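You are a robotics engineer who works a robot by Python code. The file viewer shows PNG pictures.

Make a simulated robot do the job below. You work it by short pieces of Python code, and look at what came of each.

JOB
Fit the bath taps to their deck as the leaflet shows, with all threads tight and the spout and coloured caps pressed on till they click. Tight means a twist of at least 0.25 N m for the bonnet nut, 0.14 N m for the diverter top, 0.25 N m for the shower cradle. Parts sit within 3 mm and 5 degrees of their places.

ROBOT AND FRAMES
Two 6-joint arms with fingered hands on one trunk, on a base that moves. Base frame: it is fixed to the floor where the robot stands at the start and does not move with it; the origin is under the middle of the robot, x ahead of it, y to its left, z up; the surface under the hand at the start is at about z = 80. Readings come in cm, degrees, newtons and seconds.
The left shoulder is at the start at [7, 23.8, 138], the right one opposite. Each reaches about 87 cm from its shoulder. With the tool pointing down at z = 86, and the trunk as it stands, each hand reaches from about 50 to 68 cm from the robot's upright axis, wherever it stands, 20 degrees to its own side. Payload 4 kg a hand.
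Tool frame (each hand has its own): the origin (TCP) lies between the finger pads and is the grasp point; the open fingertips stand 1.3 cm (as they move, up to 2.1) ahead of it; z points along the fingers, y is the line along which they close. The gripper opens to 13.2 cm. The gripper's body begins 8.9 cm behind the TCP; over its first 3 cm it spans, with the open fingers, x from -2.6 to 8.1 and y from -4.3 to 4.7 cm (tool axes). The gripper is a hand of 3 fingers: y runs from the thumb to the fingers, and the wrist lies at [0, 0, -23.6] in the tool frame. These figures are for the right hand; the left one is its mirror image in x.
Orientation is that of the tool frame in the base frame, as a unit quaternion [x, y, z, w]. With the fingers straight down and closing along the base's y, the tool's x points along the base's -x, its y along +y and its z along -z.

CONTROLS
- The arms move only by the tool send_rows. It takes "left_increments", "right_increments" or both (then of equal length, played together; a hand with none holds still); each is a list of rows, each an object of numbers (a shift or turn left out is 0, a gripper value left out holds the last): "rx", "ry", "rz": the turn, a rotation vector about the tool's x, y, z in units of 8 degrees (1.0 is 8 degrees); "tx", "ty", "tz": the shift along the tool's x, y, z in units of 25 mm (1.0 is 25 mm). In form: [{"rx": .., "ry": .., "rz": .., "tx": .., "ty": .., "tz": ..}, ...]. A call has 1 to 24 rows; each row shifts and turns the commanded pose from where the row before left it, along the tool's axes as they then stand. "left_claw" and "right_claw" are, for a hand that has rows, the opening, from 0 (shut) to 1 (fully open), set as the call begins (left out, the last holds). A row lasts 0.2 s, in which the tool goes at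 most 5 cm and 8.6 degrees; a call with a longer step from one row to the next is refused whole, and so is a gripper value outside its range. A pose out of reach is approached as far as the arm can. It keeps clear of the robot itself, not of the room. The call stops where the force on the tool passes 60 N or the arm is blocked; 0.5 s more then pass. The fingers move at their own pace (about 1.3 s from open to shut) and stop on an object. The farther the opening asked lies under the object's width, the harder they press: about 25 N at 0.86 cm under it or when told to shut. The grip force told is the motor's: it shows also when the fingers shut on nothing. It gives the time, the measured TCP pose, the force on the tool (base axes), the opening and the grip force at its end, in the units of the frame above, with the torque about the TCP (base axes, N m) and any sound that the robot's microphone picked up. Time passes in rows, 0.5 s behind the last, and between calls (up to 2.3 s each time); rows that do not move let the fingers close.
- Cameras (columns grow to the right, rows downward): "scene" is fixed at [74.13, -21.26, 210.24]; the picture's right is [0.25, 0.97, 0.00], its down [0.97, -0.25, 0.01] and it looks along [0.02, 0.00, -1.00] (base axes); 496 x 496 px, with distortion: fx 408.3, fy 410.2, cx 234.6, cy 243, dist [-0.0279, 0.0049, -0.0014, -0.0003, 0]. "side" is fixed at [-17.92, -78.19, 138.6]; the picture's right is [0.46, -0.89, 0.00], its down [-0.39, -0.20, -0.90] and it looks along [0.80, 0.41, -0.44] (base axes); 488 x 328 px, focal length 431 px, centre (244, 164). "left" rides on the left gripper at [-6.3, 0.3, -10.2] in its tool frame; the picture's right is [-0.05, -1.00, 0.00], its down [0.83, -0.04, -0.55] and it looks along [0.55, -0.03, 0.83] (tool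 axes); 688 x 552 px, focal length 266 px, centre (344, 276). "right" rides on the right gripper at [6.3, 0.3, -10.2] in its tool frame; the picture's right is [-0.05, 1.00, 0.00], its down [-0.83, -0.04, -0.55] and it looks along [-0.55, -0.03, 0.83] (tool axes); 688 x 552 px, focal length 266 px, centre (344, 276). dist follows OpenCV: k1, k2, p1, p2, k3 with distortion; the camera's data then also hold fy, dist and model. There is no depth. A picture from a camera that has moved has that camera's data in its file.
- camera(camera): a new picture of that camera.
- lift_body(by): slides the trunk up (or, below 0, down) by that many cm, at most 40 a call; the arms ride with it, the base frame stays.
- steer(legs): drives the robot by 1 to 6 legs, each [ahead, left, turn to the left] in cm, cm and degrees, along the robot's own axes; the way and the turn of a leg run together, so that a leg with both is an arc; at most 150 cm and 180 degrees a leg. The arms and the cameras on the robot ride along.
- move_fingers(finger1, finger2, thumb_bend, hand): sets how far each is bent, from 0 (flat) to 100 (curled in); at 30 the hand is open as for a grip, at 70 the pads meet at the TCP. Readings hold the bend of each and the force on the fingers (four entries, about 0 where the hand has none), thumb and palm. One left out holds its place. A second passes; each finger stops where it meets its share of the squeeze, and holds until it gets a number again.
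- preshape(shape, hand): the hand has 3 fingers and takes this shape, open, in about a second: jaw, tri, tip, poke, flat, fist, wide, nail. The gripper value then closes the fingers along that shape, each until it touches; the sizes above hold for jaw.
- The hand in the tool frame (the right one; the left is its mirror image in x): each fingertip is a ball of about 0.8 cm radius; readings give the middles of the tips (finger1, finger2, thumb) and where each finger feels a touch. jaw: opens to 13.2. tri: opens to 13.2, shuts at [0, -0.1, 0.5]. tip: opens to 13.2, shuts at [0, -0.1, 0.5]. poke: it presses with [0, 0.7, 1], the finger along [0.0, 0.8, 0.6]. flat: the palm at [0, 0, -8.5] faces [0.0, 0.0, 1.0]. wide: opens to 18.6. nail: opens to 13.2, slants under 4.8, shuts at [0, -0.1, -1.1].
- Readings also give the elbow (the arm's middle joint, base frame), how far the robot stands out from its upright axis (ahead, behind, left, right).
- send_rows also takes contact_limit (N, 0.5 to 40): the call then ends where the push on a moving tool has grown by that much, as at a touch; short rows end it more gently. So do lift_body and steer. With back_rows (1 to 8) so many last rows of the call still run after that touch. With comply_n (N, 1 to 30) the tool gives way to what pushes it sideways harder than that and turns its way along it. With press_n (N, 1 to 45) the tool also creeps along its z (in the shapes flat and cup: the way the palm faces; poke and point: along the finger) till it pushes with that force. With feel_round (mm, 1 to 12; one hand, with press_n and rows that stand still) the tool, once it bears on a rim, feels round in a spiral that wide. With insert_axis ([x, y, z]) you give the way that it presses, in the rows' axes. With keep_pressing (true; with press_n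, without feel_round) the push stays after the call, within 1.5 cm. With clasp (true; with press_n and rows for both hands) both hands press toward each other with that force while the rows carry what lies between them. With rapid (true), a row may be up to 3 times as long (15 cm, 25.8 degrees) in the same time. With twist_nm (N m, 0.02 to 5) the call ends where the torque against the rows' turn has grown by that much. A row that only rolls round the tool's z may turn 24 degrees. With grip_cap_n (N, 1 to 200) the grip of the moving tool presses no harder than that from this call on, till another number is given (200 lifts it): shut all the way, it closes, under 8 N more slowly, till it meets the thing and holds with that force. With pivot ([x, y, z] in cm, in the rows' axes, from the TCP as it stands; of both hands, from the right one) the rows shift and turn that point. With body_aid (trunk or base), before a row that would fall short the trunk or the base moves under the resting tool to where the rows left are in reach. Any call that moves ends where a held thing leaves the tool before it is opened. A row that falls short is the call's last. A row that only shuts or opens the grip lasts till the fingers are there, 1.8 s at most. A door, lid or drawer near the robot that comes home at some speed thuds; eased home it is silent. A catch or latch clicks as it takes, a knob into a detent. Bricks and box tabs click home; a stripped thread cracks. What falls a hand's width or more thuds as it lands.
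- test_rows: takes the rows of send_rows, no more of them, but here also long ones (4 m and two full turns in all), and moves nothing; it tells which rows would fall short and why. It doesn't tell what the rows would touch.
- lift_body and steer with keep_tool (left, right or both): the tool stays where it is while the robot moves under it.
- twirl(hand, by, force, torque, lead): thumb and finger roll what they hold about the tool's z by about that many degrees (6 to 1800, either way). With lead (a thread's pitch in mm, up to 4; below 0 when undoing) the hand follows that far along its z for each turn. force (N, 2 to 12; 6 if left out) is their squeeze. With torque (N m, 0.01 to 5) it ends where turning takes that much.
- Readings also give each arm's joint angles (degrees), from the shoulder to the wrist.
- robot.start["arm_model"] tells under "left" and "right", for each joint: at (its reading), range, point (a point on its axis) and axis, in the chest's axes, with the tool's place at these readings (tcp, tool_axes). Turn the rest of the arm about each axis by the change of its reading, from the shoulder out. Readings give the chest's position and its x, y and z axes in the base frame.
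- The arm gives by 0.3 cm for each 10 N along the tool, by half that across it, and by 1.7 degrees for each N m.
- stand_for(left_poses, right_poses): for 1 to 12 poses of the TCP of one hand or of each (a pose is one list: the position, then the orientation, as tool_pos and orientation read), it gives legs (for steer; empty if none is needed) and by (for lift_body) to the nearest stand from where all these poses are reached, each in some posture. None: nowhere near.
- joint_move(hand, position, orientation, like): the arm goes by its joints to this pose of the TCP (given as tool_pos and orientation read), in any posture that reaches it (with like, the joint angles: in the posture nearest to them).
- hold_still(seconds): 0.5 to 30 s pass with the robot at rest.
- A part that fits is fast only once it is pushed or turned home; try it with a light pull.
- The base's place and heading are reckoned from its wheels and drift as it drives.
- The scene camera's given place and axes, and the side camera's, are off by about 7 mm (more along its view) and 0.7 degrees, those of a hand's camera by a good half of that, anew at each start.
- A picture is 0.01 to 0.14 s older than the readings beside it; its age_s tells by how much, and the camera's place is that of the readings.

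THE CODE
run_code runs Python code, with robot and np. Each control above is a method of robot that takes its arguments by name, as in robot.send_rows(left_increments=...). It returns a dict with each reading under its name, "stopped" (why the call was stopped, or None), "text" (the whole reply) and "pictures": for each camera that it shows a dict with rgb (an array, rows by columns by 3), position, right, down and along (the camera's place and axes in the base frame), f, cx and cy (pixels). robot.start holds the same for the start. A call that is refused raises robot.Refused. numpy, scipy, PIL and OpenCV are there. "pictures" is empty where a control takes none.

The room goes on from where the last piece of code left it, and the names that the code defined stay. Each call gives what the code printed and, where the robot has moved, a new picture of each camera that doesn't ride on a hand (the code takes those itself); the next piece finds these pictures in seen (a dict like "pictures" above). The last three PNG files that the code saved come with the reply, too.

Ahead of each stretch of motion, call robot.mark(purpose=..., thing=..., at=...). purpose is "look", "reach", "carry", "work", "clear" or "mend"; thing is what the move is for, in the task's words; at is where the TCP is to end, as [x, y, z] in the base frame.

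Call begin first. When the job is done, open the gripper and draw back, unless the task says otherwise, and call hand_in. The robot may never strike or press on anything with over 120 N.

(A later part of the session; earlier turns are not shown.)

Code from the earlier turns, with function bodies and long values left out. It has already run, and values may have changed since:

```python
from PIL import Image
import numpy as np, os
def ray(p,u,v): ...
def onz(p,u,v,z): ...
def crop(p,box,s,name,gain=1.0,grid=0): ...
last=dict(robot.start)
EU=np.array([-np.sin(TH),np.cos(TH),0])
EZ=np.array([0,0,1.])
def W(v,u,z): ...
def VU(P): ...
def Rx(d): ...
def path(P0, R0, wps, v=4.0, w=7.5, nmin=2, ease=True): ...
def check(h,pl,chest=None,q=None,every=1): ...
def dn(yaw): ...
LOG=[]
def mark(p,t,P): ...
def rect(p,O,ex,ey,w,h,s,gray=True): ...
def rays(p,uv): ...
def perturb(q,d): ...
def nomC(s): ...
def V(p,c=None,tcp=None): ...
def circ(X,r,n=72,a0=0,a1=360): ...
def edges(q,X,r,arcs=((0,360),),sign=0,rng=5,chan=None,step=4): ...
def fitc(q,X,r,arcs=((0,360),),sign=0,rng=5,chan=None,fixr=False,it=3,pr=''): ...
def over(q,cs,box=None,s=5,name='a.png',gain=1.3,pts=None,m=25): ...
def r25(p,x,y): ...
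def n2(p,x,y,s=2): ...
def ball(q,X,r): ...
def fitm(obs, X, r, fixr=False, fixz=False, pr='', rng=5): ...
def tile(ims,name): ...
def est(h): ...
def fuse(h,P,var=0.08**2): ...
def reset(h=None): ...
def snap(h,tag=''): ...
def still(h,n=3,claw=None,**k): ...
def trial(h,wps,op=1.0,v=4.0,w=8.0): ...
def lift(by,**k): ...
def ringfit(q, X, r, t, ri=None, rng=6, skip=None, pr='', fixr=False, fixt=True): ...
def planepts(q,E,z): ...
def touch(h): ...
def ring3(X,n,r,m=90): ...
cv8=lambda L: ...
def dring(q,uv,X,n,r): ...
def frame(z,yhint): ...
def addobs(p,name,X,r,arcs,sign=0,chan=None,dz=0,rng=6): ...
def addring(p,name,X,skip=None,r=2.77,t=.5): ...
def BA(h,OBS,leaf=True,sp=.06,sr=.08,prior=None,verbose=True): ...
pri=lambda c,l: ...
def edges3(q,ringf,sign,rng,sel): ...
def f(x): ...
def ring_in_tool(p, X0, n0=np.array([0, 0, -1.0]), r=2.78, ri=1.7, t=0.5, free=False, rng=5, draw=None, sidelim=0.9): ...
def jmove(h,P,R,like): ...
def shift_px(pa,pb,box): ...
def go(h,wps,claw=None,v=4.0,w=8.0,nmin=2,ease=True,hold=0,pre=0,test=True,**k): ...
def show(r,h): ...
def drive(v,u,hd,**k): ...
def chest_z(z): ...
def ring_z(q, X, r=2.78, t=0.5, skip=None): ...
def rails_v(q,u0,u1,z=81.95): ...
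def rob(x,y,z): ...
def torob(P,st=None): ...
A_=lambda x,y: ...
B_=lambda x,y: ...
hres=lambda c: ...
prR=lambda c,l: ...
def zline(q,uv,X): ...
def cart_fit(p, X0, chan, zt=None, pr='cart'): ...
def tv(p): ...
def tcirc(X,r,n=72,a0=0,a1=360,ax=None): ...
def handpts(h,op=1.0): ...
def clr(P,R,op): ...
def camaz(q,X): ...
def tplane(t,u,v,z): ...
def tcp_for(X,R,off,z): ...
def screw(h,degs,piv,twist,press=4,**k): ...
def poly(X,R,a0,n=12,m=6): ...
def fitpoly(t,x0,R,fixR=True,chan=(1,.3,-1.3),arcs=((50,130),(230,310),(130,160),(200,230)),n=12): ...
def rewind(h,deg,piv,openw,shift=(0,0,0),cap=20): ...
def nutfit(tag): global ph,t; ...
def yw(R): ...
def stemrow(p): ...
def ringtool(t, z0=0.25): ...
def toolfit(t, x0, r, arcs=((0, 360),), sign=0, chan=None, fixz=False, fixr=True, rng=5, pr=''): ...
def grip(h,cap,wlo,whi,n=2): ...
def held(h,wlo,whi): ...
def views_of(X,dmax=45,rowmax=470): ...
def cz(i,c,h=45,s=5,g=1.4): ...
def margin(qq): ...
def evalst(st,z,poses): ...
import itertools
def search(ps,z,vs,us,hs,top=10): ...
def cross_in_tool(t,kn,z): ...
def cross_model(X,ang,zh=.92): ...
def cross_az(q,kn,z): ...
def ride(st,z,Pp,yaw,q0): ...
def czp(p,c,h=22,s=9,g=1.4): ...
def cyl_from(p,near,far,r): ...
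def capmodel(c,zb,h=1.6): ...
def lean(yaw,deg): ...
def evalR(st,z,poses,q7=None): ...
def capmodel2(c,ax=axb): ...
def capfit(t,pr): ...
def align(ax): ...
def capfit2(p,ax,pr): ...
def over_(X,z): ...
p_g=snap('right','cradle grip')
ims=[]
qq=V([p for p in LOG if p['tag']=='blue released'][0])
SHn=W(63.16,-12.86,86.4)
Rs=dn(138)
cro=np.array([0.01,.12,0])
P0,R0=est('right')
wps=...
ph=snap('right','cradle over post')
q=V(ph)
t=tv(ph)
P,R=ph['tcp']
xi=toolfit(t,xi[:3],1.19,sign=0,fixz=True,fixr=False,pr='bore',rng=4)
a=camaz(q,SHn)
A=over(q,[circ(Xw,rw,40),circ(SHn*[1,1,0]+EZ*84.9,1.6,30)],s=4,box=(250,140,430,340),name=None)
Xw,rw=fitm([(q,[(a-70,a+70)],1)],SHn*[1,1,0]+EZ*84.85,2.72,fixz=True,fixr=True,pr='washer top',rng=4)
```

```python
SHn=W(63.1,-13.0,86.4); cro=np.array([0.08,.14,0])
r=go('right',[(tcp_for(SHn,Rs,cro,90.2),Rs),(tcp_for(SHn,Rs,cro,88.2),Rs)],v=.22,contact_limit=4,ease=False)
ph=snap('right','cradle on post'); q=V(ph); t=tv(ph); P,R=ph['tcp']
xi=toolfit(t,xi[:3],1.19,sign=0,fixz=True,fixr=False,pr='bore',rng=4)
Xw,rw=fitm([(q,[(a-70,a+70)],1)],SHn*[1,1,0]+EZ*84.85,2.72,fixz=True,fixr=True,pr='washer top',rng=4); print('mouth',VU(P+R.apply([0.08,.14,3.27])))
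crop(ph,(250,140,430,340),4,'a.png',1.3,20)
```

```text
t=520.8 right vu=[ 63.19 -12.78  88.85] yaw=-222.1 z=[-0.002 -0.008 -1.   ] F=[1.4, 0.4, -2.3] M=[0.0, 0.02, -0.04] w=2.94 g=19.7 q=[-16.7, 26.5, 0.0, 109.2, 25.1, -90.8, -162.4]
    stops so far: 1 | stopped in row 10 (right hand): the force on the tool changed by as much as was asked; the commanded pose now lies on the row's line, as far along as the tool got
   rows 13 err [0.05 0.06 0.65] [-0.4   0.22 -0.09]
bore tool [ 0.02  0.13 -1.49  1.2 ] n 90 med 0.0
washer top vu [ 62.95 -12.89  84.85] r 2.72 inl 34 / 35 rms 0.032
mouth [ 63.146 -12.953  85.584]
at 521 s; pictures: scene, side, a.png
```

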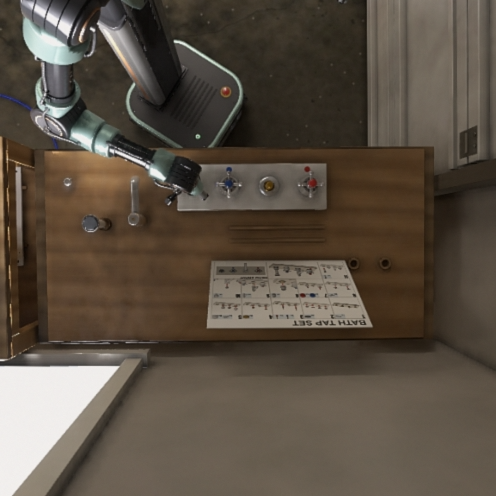

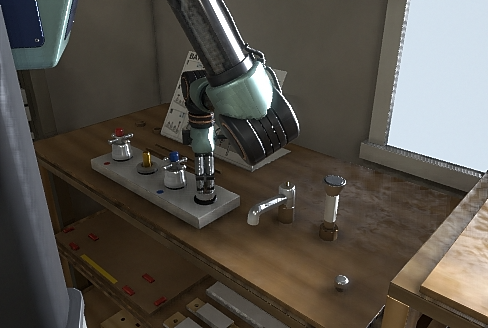

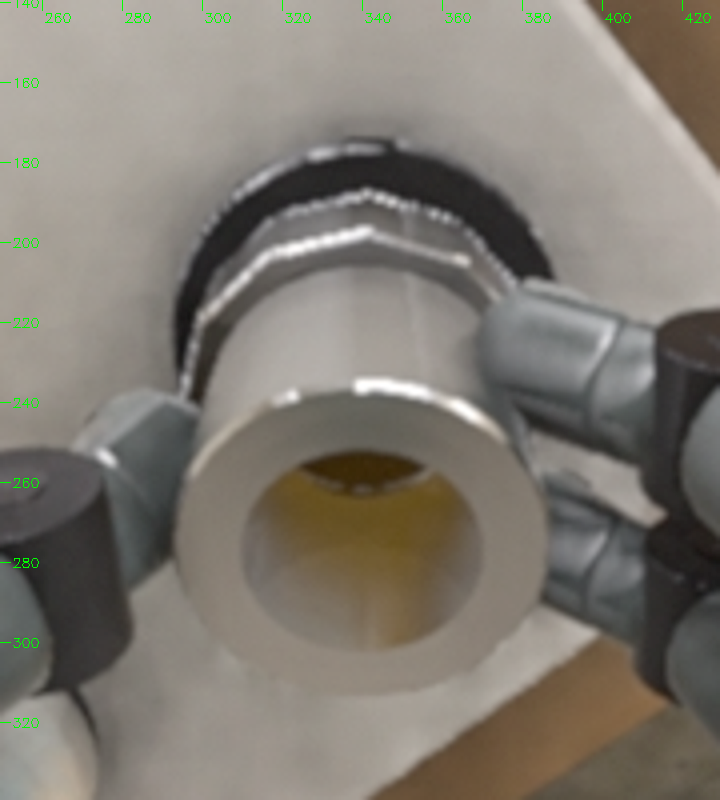

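```python
mark('work','shower cradle',est('right')[0]-EZ*.6)
r=screw('right',[8,14]+[20]*14+[14,8],[0.04,0.13,0],0.3,press=4)
def crfit(tag,z0=None):
    global ph,t
    ph=snap('right',tag); t=tv(ph); x=toolfit(t,[0,.13,-1.5 if z0 is None else z0],1.2,sign=0,fixz=False,fixr=True,pr='  bore',rng=6); print('   top z',(ph['tcp'][0][2]-x[2]).round(2)); return x
x=crfit('cradle s1')
crop(ph,(200,140,480,400),3,'a.png',1.3,20)
```

```text
t=525.4 right vu=[ 63.1  -12.75  88.7 ] yaw=-186.0 z=[ 0.    -0.004 -1.   ] F=[4.7, -0.6, 2.8] M=[0.0, -0.02, 0.09] w=2.94 g=19.8 q=[-16.8, 26.1, 0.0, 109.1, 24.7, -90.5, 161.4]
    stops so far: 1
   turned 323.8 ff [10.6, 9.6, 0.1, 0.0, 19.6, 0.0]
  bore tool [ 0.    0.11 -1.5   1.2 ] n 78 med 0.008
   top z 90.15
at 525 s; pictures: scene, side, a.png
```

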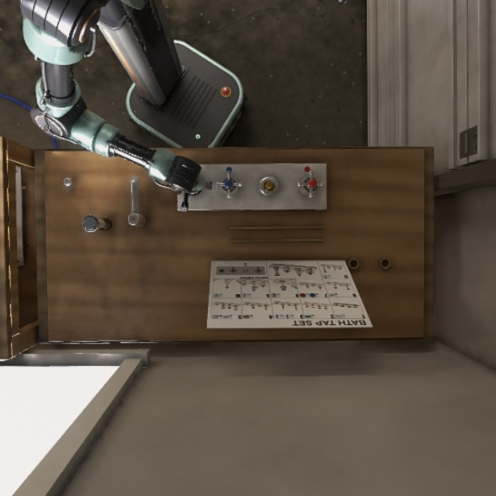

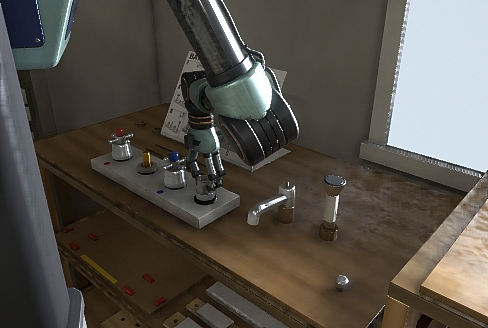

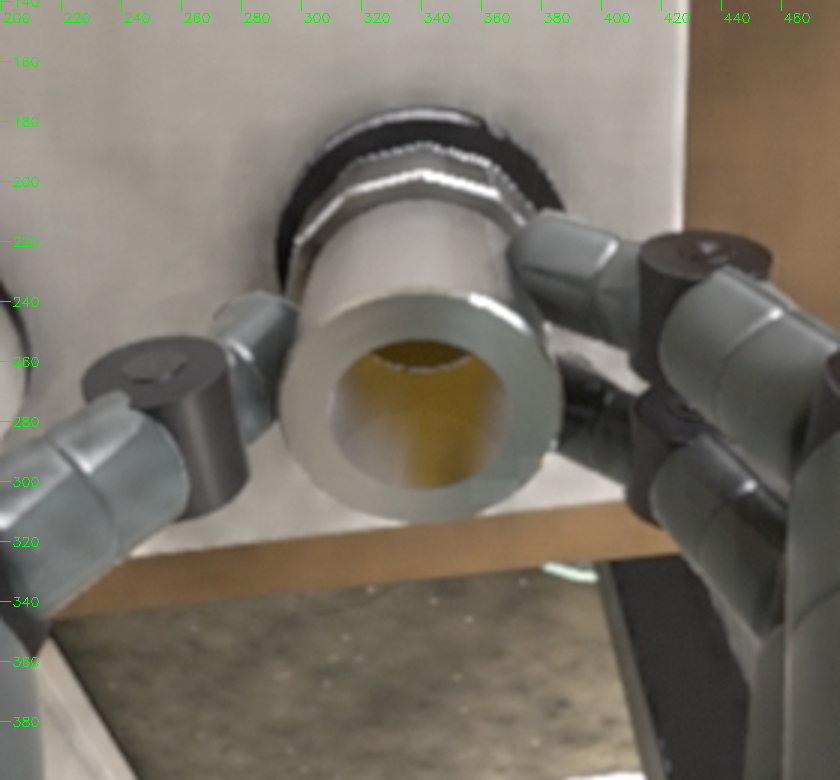

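```python
for i in range(4):
    back=last['right_joint angles'][6]+163
    r=rewind('right',back,[x[0],x[1],0],4.9,shift=(x[0]-.02,x[1]-.13,0))
    x=crfit('rew',x[2])
    r=still('right',2,claw=0,grip_cap_n=28)
    degs=[8,14]+[20]*14+[14,8] if i<1 else ([8,12]+[16]*18+[10,6] if i<2 else [6,8]+[10]*22)
    r=screw('right',degs,[x[0],x[1]-.02,0],0.3,press=2)
    x=crfit('scr',x[2])
    if r['stopped'] or abs(r['right_moment'][2])>.15: break
crop(ph,(200,140,480,400),3,'a.png',1.3,20)
```

```text
t=531.1 right vu=[ 63.02 -12.69  88.61] yaw=-221.3 z=[-0.005 -0.003 -1.   ] F=[0.0, 0.9, -0.1] M=[0.0, -0.01, 0.01] w=4.84 g=0.1 q=[-16.9, 26.2, 0.0, 109.0, 25.1, -90.3, -163.3]
    stops so far: 1
  bore tool [ 0.15  0.05 -1.57  1.2 ] n 90 med 0.001
   top z 90.18
t=532.8 right vu=[ 63.06 -12.67  88.56] yaw=-221.4 z=[-0.005 -0.003 -1.   ] F=[1.1, 0.8, 0.8] M=[0.0, 0.03, -0.04] w=2.96 g=24.9 q=[-16.8, 26.2, 0.0, 108.8, 25.0, -90.3, -163.3]
    stops so far: 1
   tips [[1.14, 2.15, 0.46], [-1.24, 2.2, 0.43], [0.0, -2.27, 0.44]] ff [11.4, 11.2, 0.0, 0.0, 23.1, 0.0]
t=537.4 right vu=[ 63.04 -12.74  88.33] yaw=-185.7 z=[-0.002 -0.006 -1.   ] F=[2.3, 0.9, 3.0] M=[0.0, -0.01, 0.0] w=2.97 g=25.2 q=[-16.8, 25.8, 0.0, 108.6, 24.7, -90.2, 160.6]
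    stops so far: 1
   turned 323.9 ff [13.7, 10.7, 0.0, 0.0, 23.6, 0.1]
  bore tool [ 0.12  0.06 -1.6   1.2 ] n 80 med 0.008
   top z 89.9
t=542.1 right vu=[ 63.12 -12.71  88.34] yaw=-221.9 z=[-0.001 -0.004 -1.   ] F=[-0.3, 0.1, 0.5] M=[0.0, -0.01, 0.05] w=4.95 g=0.1 q=[-16.7, 25.9, 0.0, 108.3, 24.7, -90.1, -163.1]
    stops so far: 1
  bore tool [ 0.11  0.05 -1.69  1.2 ] n 90 med 0.001
   top z 90.06
t=543.6 right vu=[ 63.11 -12.69  88.3 ] yaw=-222.1 z=[-0.002 -0.001 -1.   ] F=[0.0, -0.9, 0.1] M=[-0.04, 0.04, -0.03] w=3.15 g=21.3 q=[-16.7, 25.9, 0.0, 108.3, 24.7, -90.0, -163.0]
    stops so far: 1
   tips [[1.17, 2.18, 0.54], [-1.23, 2.29, 0.55], [0.04, -2.27, 0.33]] ff [7.7, 6.6, 0.1, 0.0, 14.6, 0.0]
t=548.4 right vu=[ 63.15 -12.81  88.17] yaw=-186.1 z=[ 0.    -0.004 -1.   ] F=[2.0, 2.2, 1.3] M=[-0.04, -0.01, 0.04] w=3.06 g=24.6 q=[-16.7, 25.5, 0.0, 108.1, 24.2, -89.9, 160.9]
    stops so far: 1
   turned 323.9 ff [13.6, 10.7, 0.0, 0.1, 23.6, 0.0]
  bore tool [ 0.09  0.08 -1.76  1.2 ] n 79 med 0.009
   top z 89.87
t=553.0 right vu=[ 63.17 -12.72  87.9 ] yaw=-221.8 z=[-0.002 -0.001 -1.   ] F=[0.0, -0.4, 0.3] M=[-0.03, 0.02, -0.02] w=4.97 g=0.1 q=[-16.5, 25.5, 0.0, 107.7, 24.3, -89.5, -163.6]
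    stops so far: 1
  bore tool [ 0.14  0.16 -1.87  1.2 ] n 90 med 0.0
   top z 89.74
t=555.2 right vu=[ 63.13 -12.74  87.88] yaw=-222.1 z=[-0.006 -0.009 -1.   ] F=[-0.8, -0.4, 0.1] M=[-0.19, 0.22, -0.04] w=3.13 g=25.0 q=[-16.2, 25.3, 0.0, 107.3, 24.3, -90.1, -163.6]
    stops so far: 1
   tips [[1.19, 2.43, 0.56], [-1.2, 2.3, 0.49], [0.06, -2.19, 0.34]] ff [11.6, 10.7, 0.0, 0.0, 21.2, 0.1]
t=559.2 right vu=[ 63.3  -13.17  87.92] yaw=-14.3 z=[-0.002  0.006 -1.   ] F=[-0.8, 0.0, -0.1] M=[0.11, -0.1, -0.09] w=3.15 g=24.9 q=[-17.4, 26.6, 0.0, 107.8, 25.7, -88.3, -10.9]
    stops so far: 1 | stopped in row 17 (right hand): the torque grew by the amount asked; the commanded pose is now the measured one
   turned 152.7 ff [14.2, 10.2, 0.0, 0.1, 21.8, 0.0]
  bore tool [ 0.27  0.13 -1.92  1.2 ] n 90 med 0.001
   top z 89.85
at 559 s; pictures: scene, side, a.png
```

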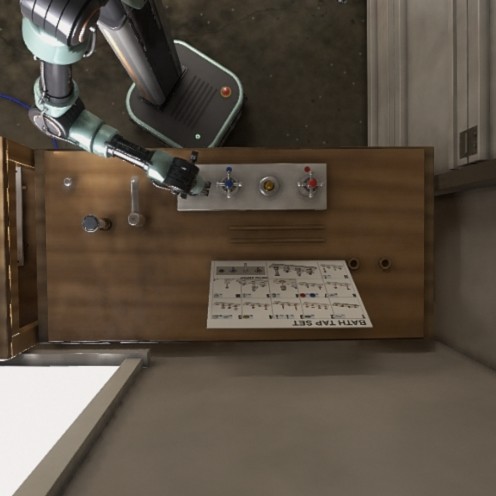

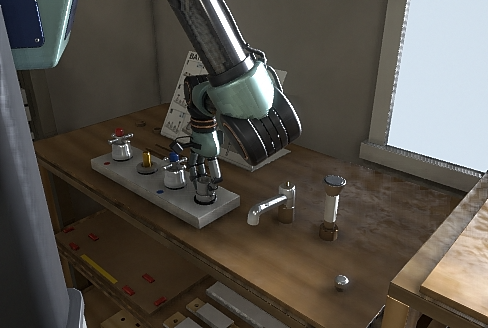

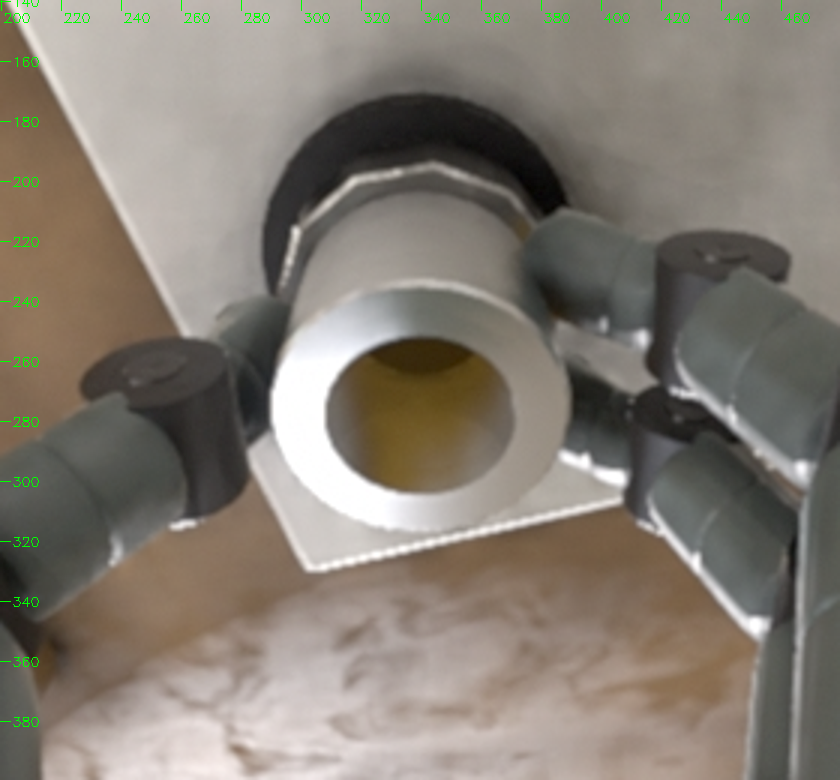

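```python
r=screw('right',[1.5]*8,[0.15,0.13,0],0.44,press=0,grip_cap_n=30)
x=crfit('cradle snug',x[2]); A=crop(LOG[-2],(260,160,420,330),4,None,1.3,20); tile([A,crop(ph,(260,160,420,330),4,None,1.3,20)],'a.png')
```

```text
t=560.5 right vu=[ 63.23 -13.13  87.95] yaw=-17.3 z=[-0.004  0.014 -1.   ] F=[-0.1, 0.8, -0.4] M=[0.09, 0.0, 0.3] w=3.15 g=25.2 q=[-17.8, 26.9, 0.0, 108.0, 26.1, -87.7, -7.6]
    stops so far: 1 | stopped in row 4 (right hand): the torque grew by the amount asked; the commanded pose is now the measured one
   turned 3.3 ff [14.4, 9.9, 0.0, 0.0, 22.0, 0.0]
  bore tool [ 0.22  0.15 -1.93  1.2 ] n 90 med 0.0
   top z 89.79
at 560 s; pictures: scene, side, a.png
```

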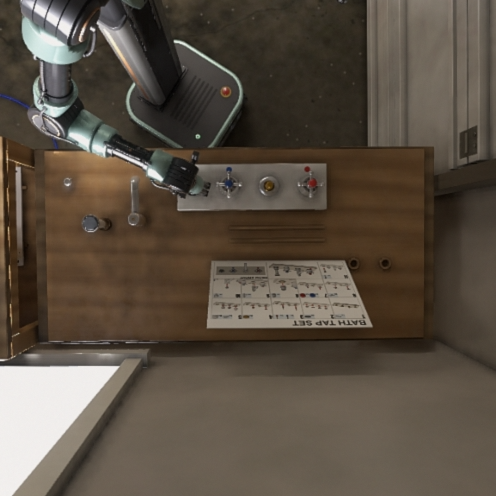

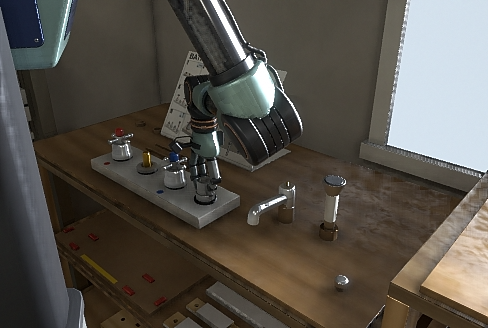

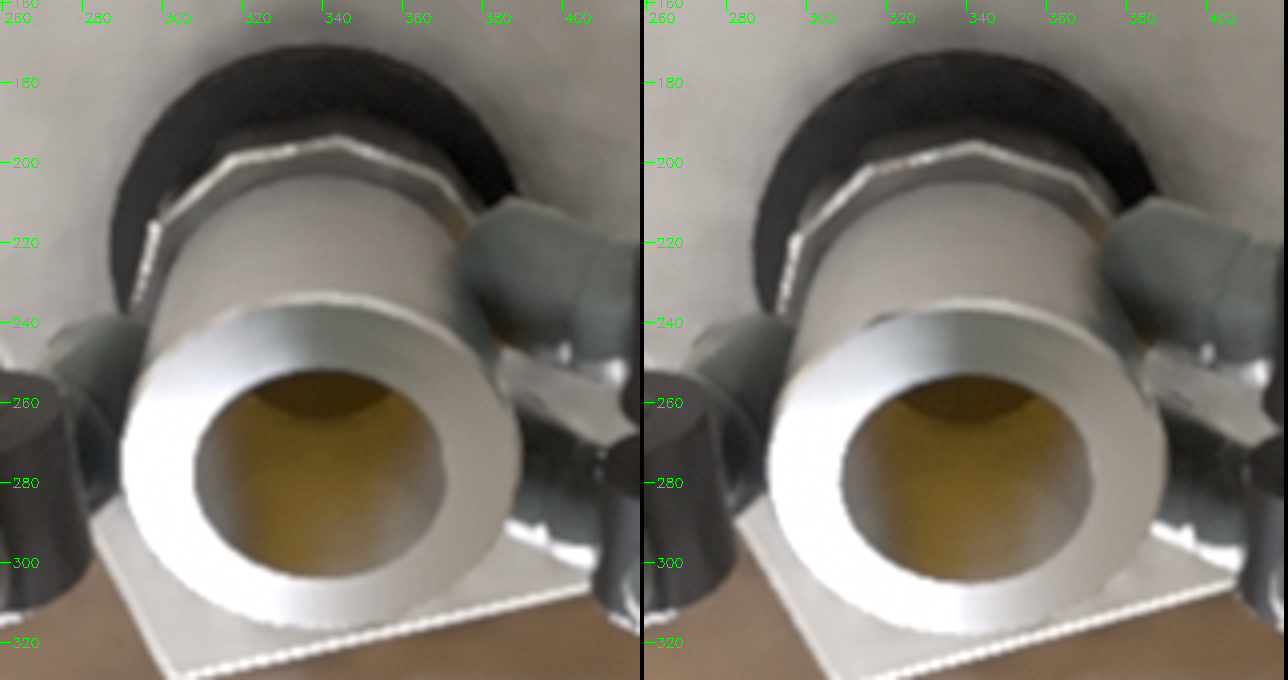

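```python
SPt=W(73.2,-29.6,90.3)
print(views_of(SPt,30))
ims=[crop(LOG[49],(250,0,560,280),3,None,1.3,50),crop(LOG[112],(160,290,340,480),4.4,None,1.3,20)]
tile(ims,'a.png')
ims=[crop(LOG[114],(190,335,350,450),5,None,1.3,20),crop(seen['side'],(235,172,305,232),9.5,None,1.3,10)]
tile(ims,'b.png')
Image.fromarray(LOG[92]['rgb']).resize((1032,828),Image.BICUBIC).save('c.png')
```

```text
[(0, '', 28, [489.0, 220.0]), (49, 'r1', 21, [392.0, 131.0]), (70, 'cold cart', 25, [148.0, 470.0]), (74, 'r4', 19, [44.0, 135.0]), (92, 'nutB carried', 17, [271.0, 190.0]), (112, 'shroudB hover', 19, [263.0, 420.0]), (117, 'shroudA hover', 15, [630.0, 363.0]), (120, 'shroudA hover 2', 14, [641.0, 361.0]), (163, 'cradle hover', 9, [648.0, 177.0]), (174, 'scr', 18, [146.0, 466.0])]
at 560 s; pictures: a.png, b.png, c.png
```

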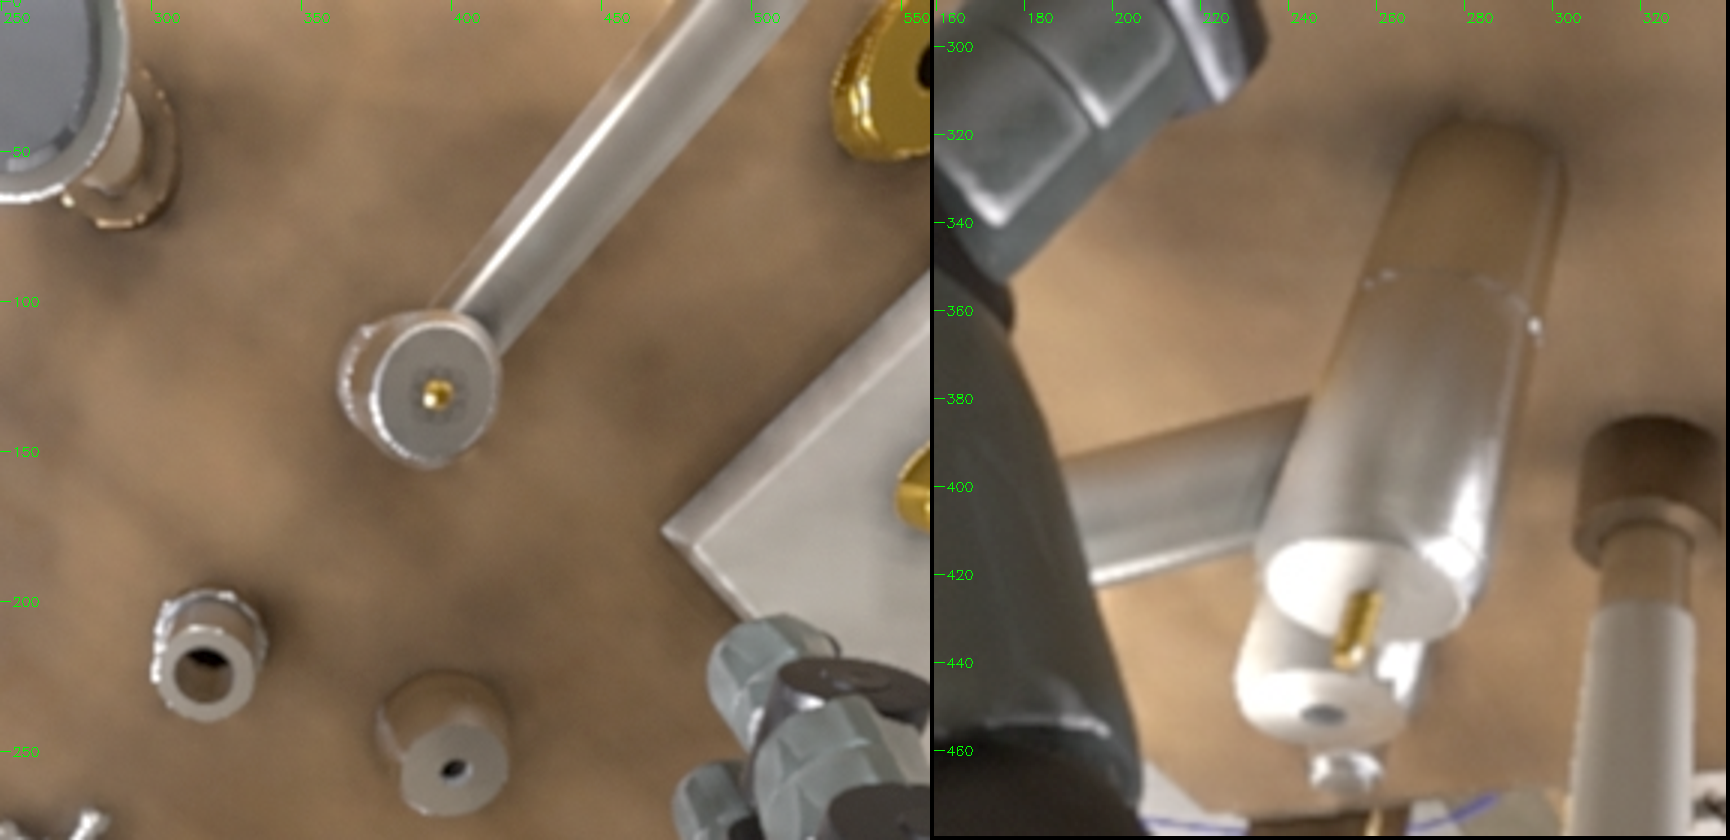

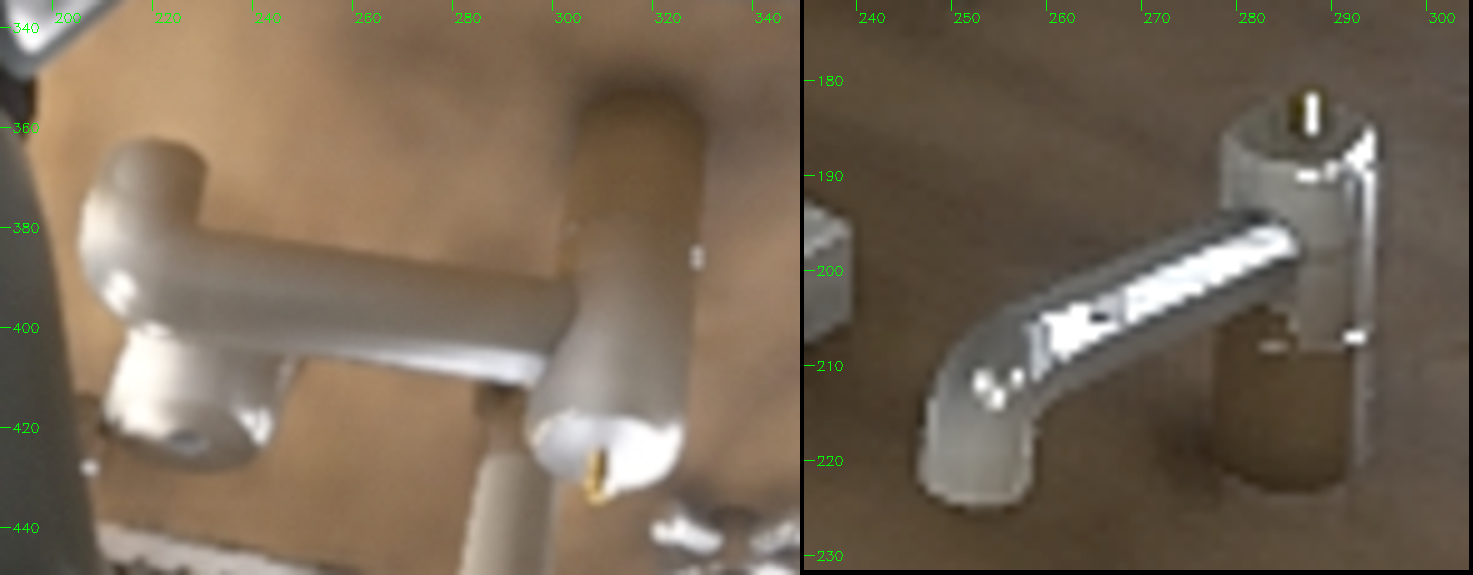

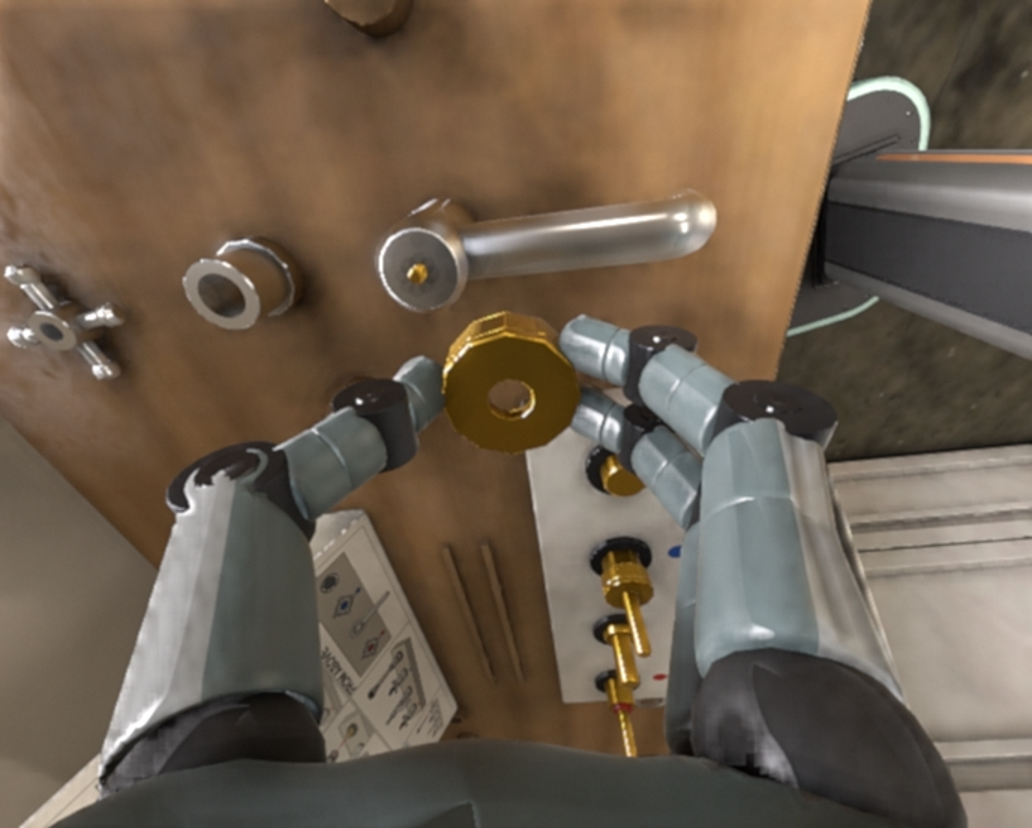

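```python
qq=V(LOG[112]); B=onz(qq,283,316.5,81.2); d=(B-qq['position'])*[1,1,0]; d/=np.linalg.norm(d); C=B+d*1.95
print('base',VU(C).round(2),'top',VU(zline(qq,(257.5,423),C)).round(2),'pin top',VU(zline(qq,(253.5,438.5),C)).round(2),'seam',VU(zline(qq,(272,351),B)).round(2))
qq=V(LOG[114]); B=onz(qq,317,352.5,81.2); d=(B-qq['position'])*[1,1,0]; d/=np.linalg.norm(d); C=B+d*1.95; print(VU(C))
def onu(qq,uv,u):
    o,d=ray(qq,*uv); s=(u-VU(o)[1])/VU(d)[1]; return VU(o+d*s).round(2)
print('arm at body',onu(qq,(298,401),VU(C)[1]),'arm at bend',onu(qq,(228,391),VU(C)[1]),'nozzle end',onu(qq,(221,369),VU(C)[1]),'top',onu(qq,(310.5,424.5),VU(C)[1]))
SPt=W(73.3,-29.5,90.3); Rp=dn(-180); SPn=W(63.12,10.1,89.7)
for st in [(16.1,-21.6,56.9),(16.1,-21.6,52),(16.1,-21.6,48)]:
    print(st); print('  pick',evalR(st,143.3,[(W(68,-20,95),dn(-100)),(SPt+EZ*4.7,Rp),(SPt-EZ*1.9,Rp),(W(74,-24,95),Rp),(W(74,-14,101),Rp)],q7=60))
    print('  post',evalR(st,143.3,[(W(68,5,102),Rp),(SPn+EZ*8.5,Rp),(SPn+EZ*3.5,Rp)],q7=150))
```

```text
base [ 72.38 -29.81  81.2 ] top [ 72.61 -29.95  90.29] pin top [ 72.62 -29.95  91.34] seam [ 73.29 -28.08  85.43]
[ 72.78 -30.34  81.2 ]
arm at body [ 70.95 -30.34  87.82] arm at bend [ 62.6  -30.34  88.76] nozzle end [ 60.9  -30.34  86.34] top [ 72.89 -30.34  90.27]
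(16.1, -21.6, 56.9)
  pick (-35.9, [[-33.0, 66.0, 0.0, 117.0, 54.0, -70.0, 93.0], [-53.0, 90.0, 0.0, 103.0, 74.0, -42.0, 168.0], [-45.0, 71.0, 0.0, 99.0, 63.0, -49.0, 158.0], [-48.0, 90.0, 0.0, 107.0, 73.0, -46.0, 171.0], [-54.0, 124.0, 0.0, 107.0, 103.0, -30.0, 172.0]])
  post (-1.4, [[20.0, 9.0, 0.0, 95.0, 10.0, -115.0, 148.0], [21.0, -3.0, 0.0, 87.0, -3.0, -109.0, 147.0], [20.0, -2.0, 0.0, 80.0, -2.0, -100.0, 147.0]])
(16.1, -21.6, 52)
  pick (-8.3, [[-20.0, 48.0, 0.0, 114.0, 44.0, -88.0, 80.0], [-48.0, 90.0, 0.0, 107.0, 73.0, -45.0, 166.0], [-30.0, 58.0, 0.0, 98.0, 55.0, -65.0, 149.0], [-22.0, 61.0, 0.0, 105.0, 57.0, -76.0, 156.0], [1.0, 41.0, 0.0, 106.0, 43.0, -104.0, 153.0]])
  post (np.float64(-1.1), [[24.0, 1.0, 0.0, 90.0, 1.0, -114.0, 142.0], [24.0, -9.0, 0.0, 82.0, -9.0, -106.0, 143.0], [23.0, -8.0, 0.0, 74.0, -8.0, -98.0, 144.0]])
(16.1, -21.6, 48)
  pick (np.float64(5.6), [[-12.0, 37.0, 0.0, 112.0, 36.0, -96.0, 71.0], [-28.0, 67.0, 0.0, 106.0, 61.0, -69.0, 154.0], [-20.0, 49.0, 0.0, 96.0, 48.0, -74.0, 143.0], [-12.0, 49.0, 0.0, 103.0, 48.0, -87.0, 148.0], [8.0, 31.0, 0.0, 103.0, 32.0, -109.0, 145.0]])
  post (np.float64(-5.8), [[27.0, -5.0, 0.0, 85.0, -4.0, -112.0, 138.0], [27.0, -14.0, 0.0, 77.0, -13.0, -104.0, 141.0], [26.0, -13.0, 0.0, 69.0, -11.0, -96.0, 143.0]])
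at 560 s; pictures: none, as the robot has not moved
```

```python
SPt=W(72.9,-29.9,90.3)
poses=[(SPt+EZ*4.5,Rp),(SPt-EZ*1.9,Rp),(W(73,-26,95),Rp),(W(73,-15,98.8),Rp),(W(70,5,98.8),Rp),(SPn+EZ*8.5,Rp),(SPn+EZ*3.5,Rp)]
res=[]
for st in itertools.product((8,12,16),(-22,-18,-14,-10,-6,-2),(30,35,40,45,50,55)):
    m,o=evalR(st,143.3,poses,q7=140)
    if m>0 and max(x_[6] for x_ in o)<168: res.append((m,st))
print(sorted(res,reverse=True)[:12])
```

```text
[(np.float64(6.7), (8, -6, 40)), (np.float64(5.5), (8, -14, 45)), (np.float64(5.4), (8, -22, 50)), (np.float64(4.7), (8, -2, 35)), (np.float64(2.8), (8, -10, 40)), (np.float64(2.3), (8, -18, 45)), (np.float64(1.3), (12, -22, 50)), (np.float64(0.9), (8, -2, 40)), (np.float64(0.7), (8, -18, 50)), (np.float64(0.3), (8, -6, 35)), (np.float64(0.2), (12, -2, 35))]
at 560 s; pictures: none, as the robot has not moved
```

```python
res=[]
for st in itertools.product((7,9,11),(-24,-22,-20,-18),(46,48,50,52)):
    m,o=evalR(st,143.3,poses,q7=140)
    if m>0: res.append((float(m),st))
print(sorted(res,reverse=True)[:10])
print(evalR((9,-21,49),143.3,poses,q7=140))
KN=W(61,-52,84); HS=W(74,-41,96.2)
for hd in (10,15,20,25,30):
    st=(9,-21,hd); print(hd,'knob',evalR(st,143.3,[(KN+EZ*5,dn(40)),(KN,dn(40))])[0],'shower',evalR(st,143.3,[(HS+EZ*3,dn(0)),(HS-EZ*2,dn(0)),(HS+EZ*7,dn(0)),(SHn+EZ*19,dn(0)),(SHn+EZ*13,dn(0))]))
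```

```text
[(7.8, (7, -20, 50)), (7.6, (7, -22, 52)), (7.4, (7, -24, 52)), (6.9, (7, -18, 48)), (6.4, (7, -22, 50)), (5.5, (9, -24, 52)), (5.4, (7, -20, 48)), (5.1, (7, -24, 50)), (4.9, (9, -18, 48)), (4.8, (9, -20, 50))]
(np.float64(3.9), [[-18.0, 64.0, 0.0, 92.0, 63.0, -73.0, 141.0], [-11.0, 50.0, 0.0, 82.0, 52.0, -74.0, 132.0], [-9.0, 54.0, 0.0, 92.0, 54.0, -82.0, 140.0], [11.0, 36.0, 0.0, 90.0, 36.0, -101.0, 139.0], [36.0, 6.0, 0.0, 65.0, 5.0, -101.0, 136.0], [34.0, -4.0, 0.0, 67.0, -3.0, -101.0, 141.0], [34.0, -4.0, 0.0, 58.0, -3.0, -92.0, 141.0]])
10 knob 24.0 shower (-40.5, [[38.0, 8.0, 0.0, 61.0, 7.0, -100.0, -84.0], [38.0, 8.0, 0.0, 52.0, 6.0, -91.0, -85.0], [40.0, 9.0, 0.0, 66.0, 7.0, -106.0, -84.0], [38.0, -23.0, 0.0, 67.0, -14.0, -109.0, -70.0], [35.0, -23.0, 0.0, 61.0, -16.0, -100.0, -69.0]])
15 knob 26.9 shower (-13.5, [[33.0, 15.0, 0.0, 68.0, 13.0, -102.0, -81.0], [33.0, 14.0, 0.0, 60.0, 12.0, -93.0, -82.0], [34.0, 16.0, 0.0, 73.0, 14.0, -108.0, -80.0], [32.0, -23.0, 0.0, 78.0, -19.0, -112.0, -70.0], [28.0, -23.0, 0.0, 73.0, -20.0, -103.0, -68.0]])
20 knob 32.2 shower (np.float64(-12.2), [[27.0, 23.0, 0.0, 74.0, 21.0, -103.0, -76.0], [27.0, 21.0, 0.0, 67.0, 19.0, -95.0, -78.0], [29.0, 25.0, 0.0, 79.0, 23.0, -109.0, -75.0], [28.0, -20.0, 0.0, 87.0, -20.0, -115.0, -69.0], [25.0, -19.0, 0.0, 80.0, -17.0, -106.0, -67.0]])
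25 knob 24.9 shower (-14.2, [[21.0, 32.0, 0.0, 79.0, 31.0, -101.0, -71.0], [20.0, 29.0, 0.0, 72.0, 27.0, -94.0, -74.0], [22.0, 34.0, 0.0, 84.0, 33.0, -107.0, -69.0], [25.0, -15.0, 0.0, 92.0, -15.0, -115.0, -66.0], [22.0, -13.0, 0.0, 86.0, -12.0, -109.0, -64.0]])
30 knob 13.9 shower (-26.8, [[12.0, 42.0, 0.0, 83.0, 42.0, -97.0, -65.0], [12.0, 38.0, 0.0, 76.0, 37.0, -92.0, -68.0], [13.0, 46.0, 0.0, 88.0, 46.0, -102.0, -62.0], [21.0, -8.0, 0.0, 97.0, -9.0, -115.0, -61.0], [19.0, -6.0, 0.0, 92.0, -6.0, -111.0, -60.0]])
at 560 s; pictures: none, as the robot has not moved
```

```python
P0,R0=est('right')
mark('clear','shower cradle',P0+EZ*7.3)
r=go('right',[(P0+EZ*3.5,R0),(P0+EZ*7.3,dn(-35))],claw=5.2/13.2,pre=2,grip_cap_n=20,v=2.5)
ph=snap('right','cradle released'); q=V(ph)
Xi,ri=fitm([(q,[(0,360)],0)],SHn*[1,1,0]+EZ*89.7,1.2,pr='bore',rng=4,fixr=True)
over(q,[circ(Xi,1.2,30),circ(Xi*[1,1,0]+EZ*84.9,2.25,36),circ(Xi*[1,1,0]+EZ*84.9,2.75,36)],s=6,m=14,name='b.png')
mark('reach','spout',SPt-EZ*1.9)
drive(8,-20.5,50)
wps=[(W(66,-22,96),dn(-105)),(W(72.5,-29,95.6),dn(-172)),(SPt+EZ*4.2,Rp)]
check('right',path(*est('right'),wps),every=3)
r=go('right',wps,claw=6.2/13.2)
ph=snap('right','spout hover'); q=V(ph); print(VU(ph['tcp'][0]))
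Image.fromarray(ph['rgb']).resize((1376,1104),Image.BICUBIC).save('a.png')
```

```text
t=563.2 right vu=[ 63.39 -13.02  95.08] yaw=-35.8 z=[ 0.004 -0.003 -1.   ] F=[0.8, 0.7, -0.3] M=[0.01, 0.0, -0.02] w=5.17 g=0.0 q=[-17.5, 35.6, 0.0, 119.6, 33.7, -97.0, 19.7]
    stops so far: 1
   rows 7 err [ 0.2   0.13 -0.07] [-0.2  -0.16 -0.78]
bore vu [ 63.12 -12.9   89.53] r 1.2 inl 90 / 90 rms 0.004
base [  7.729 -20.265] 49.93 None [2.5, -21.71, 143.24] L [ 11.229  31.653 101.21 ] R [ 55.779 -18.016  95.26 ]
0 [ 50.1 -31.9  95.3] [-17.  37.   0. 118.  36. -96.  23.] err 0.0 elb [ 29. -56. 118.] wr [ 50. -32. 119.]
3 [ 53.7 -34.   95.7] [-15.  45.   0. 113.  43. -92.  44.] err 0.0 elb [ 32. -57. 121.] wr [ 54. -34. 119.]
6 [ 56.7 -36.3  95.9] [-14.  50.   0. 108.  48. -88.  63.] err 0.0 elb [ 34. -58. 123.] wr [ 57. -36. 120.]
9 [ 58.9 -38.7  96. ] [-14.  55.   0. 103.  53. -84.  82.] err 0.0 elb [ 35. -59. 125.] wr [ 59. -39. 120.]
12 [ 60.7 -41.4  96. ] [-15.  59.   0.  99.  58. -80. 101.] err 0.0 elb [ 36. -60. 127.] wr [ 61. -41. 120.]
15 [ 62.1 -44.2  95.8] [-17.  63.   0.  94.  62. -75. 119.] err 0.0 elb [ 37. -61. 129.] wr [ 62. -44. 119.]
18 [ 62.9 -46.9  95.1] [-19.  66.   0.  90.  66. -71. 136.] err 0.0 elb [ 37. -62. 130.] wr [ 63. -47. 119.]
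19 [ 63.  -47.3  94.5] [-19.  65.   0.  89.  65. -71. 139.] err 0.0 elb [ 37. -62. 130.] wr [ 63. -47. 118.]
t=569.6 right vu=[ 73.06 -29.93  94.39] yaw=-180.2 z=[-0.002  0.004 -1.   ] F=[-0.5, -0.4, 0.1] M=[-0.02, 0.03, 0.02] w=6.16 g=0.0 q=[-20.2, 66.2, 0.0, 90.1, 66.4, -69.7, 140.1]
    stops so far: 1
   rows 19 err [ 0.16 -0.03 -0.11] [ 0.24  0.08 -0.19]
[ 73.006 -29.957  94.382]
at 570 s; pictures: scene, side, b.png, a.png
```

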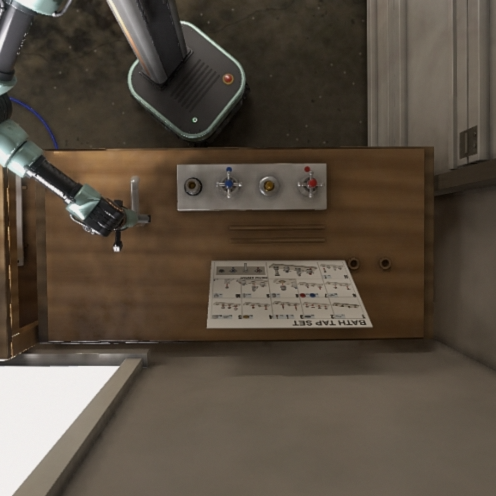

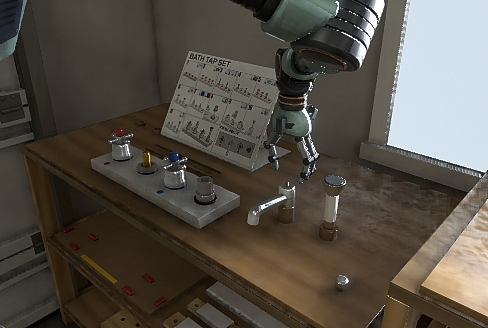

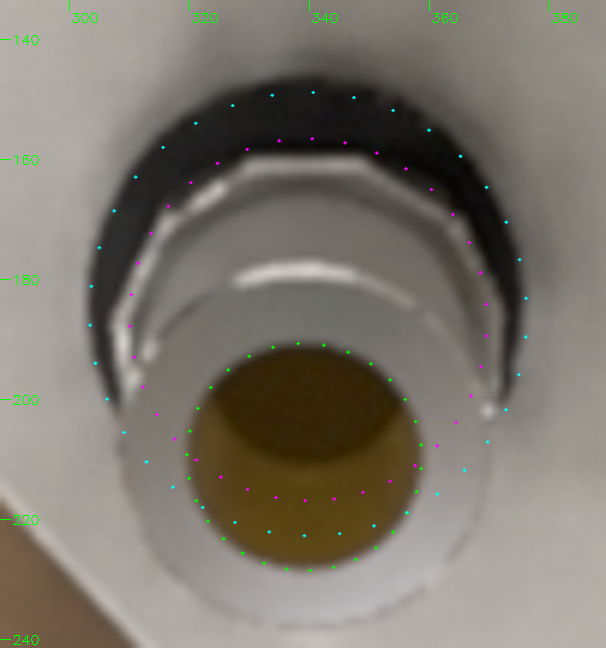

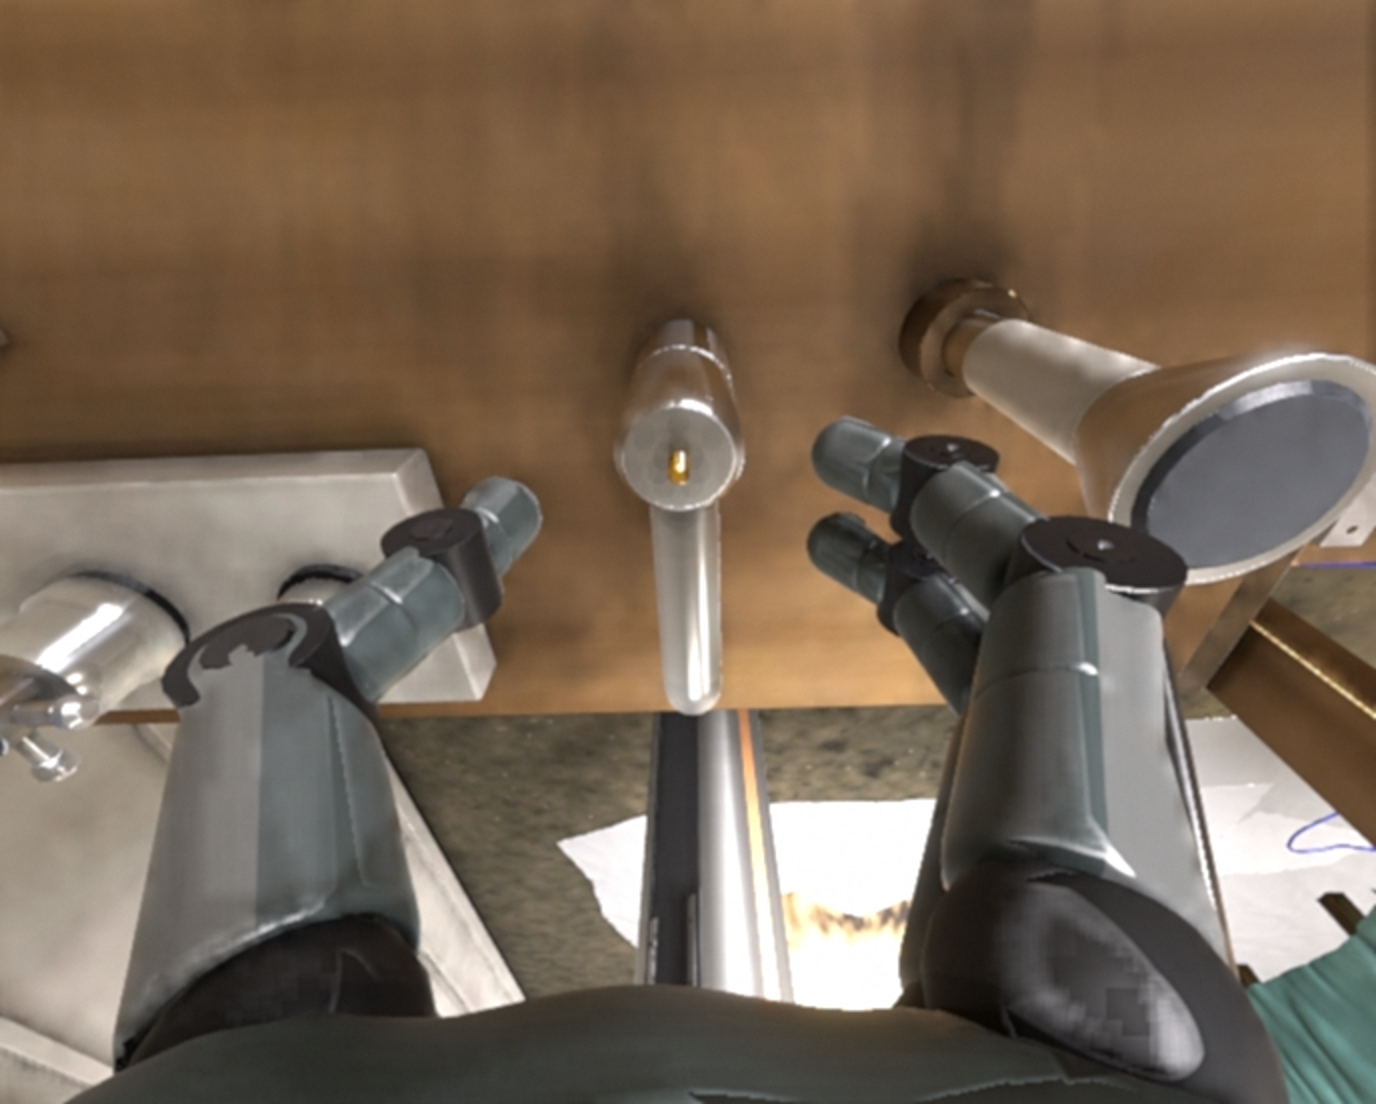

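```python
for z in (90.0,90.3,90.6):
    Xt,rt=fitm([(q,[(0,360)],0)],onz(q,339.5,228,z),1.6,fixz=True,pr='top flat',rng=2.5)
print('pin foot',[VU(onz(q,339.3,230,z)).round(2) for z in (90.0,90.3,90.6)],'base near',VU(onz(q,341,159.5,81.2)).round(2))
print('arm',[VU(onz(q,u,v,88.2)).round(2) for u,v in((342.3,260),(344,300),(345.3,340))])
A=crop(ph,(295,148,385,268),8,None,1.3,10); B=crop(ph,(310,250,380,365),8,None,1.3,10); tile([A,B],'a.png')
```

```text
top flat vu [ 72.49 -29.93  90.  ] r 1.692 inl 64 / 83 rms 0.022
top flat vu [ 72.63 -29.94  90.3 ] r 1.659 inl 64 / 81 rms 0.021
top flat vu [ 72.77 -29.95  90.6 ] r 1.628 inl 66 / 75 rms 0.024
pin foot [array([ 72.49, -29.95,  90.  ]), array([ 72.62, -29.96,  90.3 ]), array([ 72.76, -29.97,  90.6 ])] base near [ 74.77 -30.09  81.2 ]
arm [array([ 69.36, -29.96,  88.2 ]), array([ 65.7, -29.9,  88.2]), array([ 61.15, -29.8 ,  88.2 ])]
at 570 s; pictures: a.png
```

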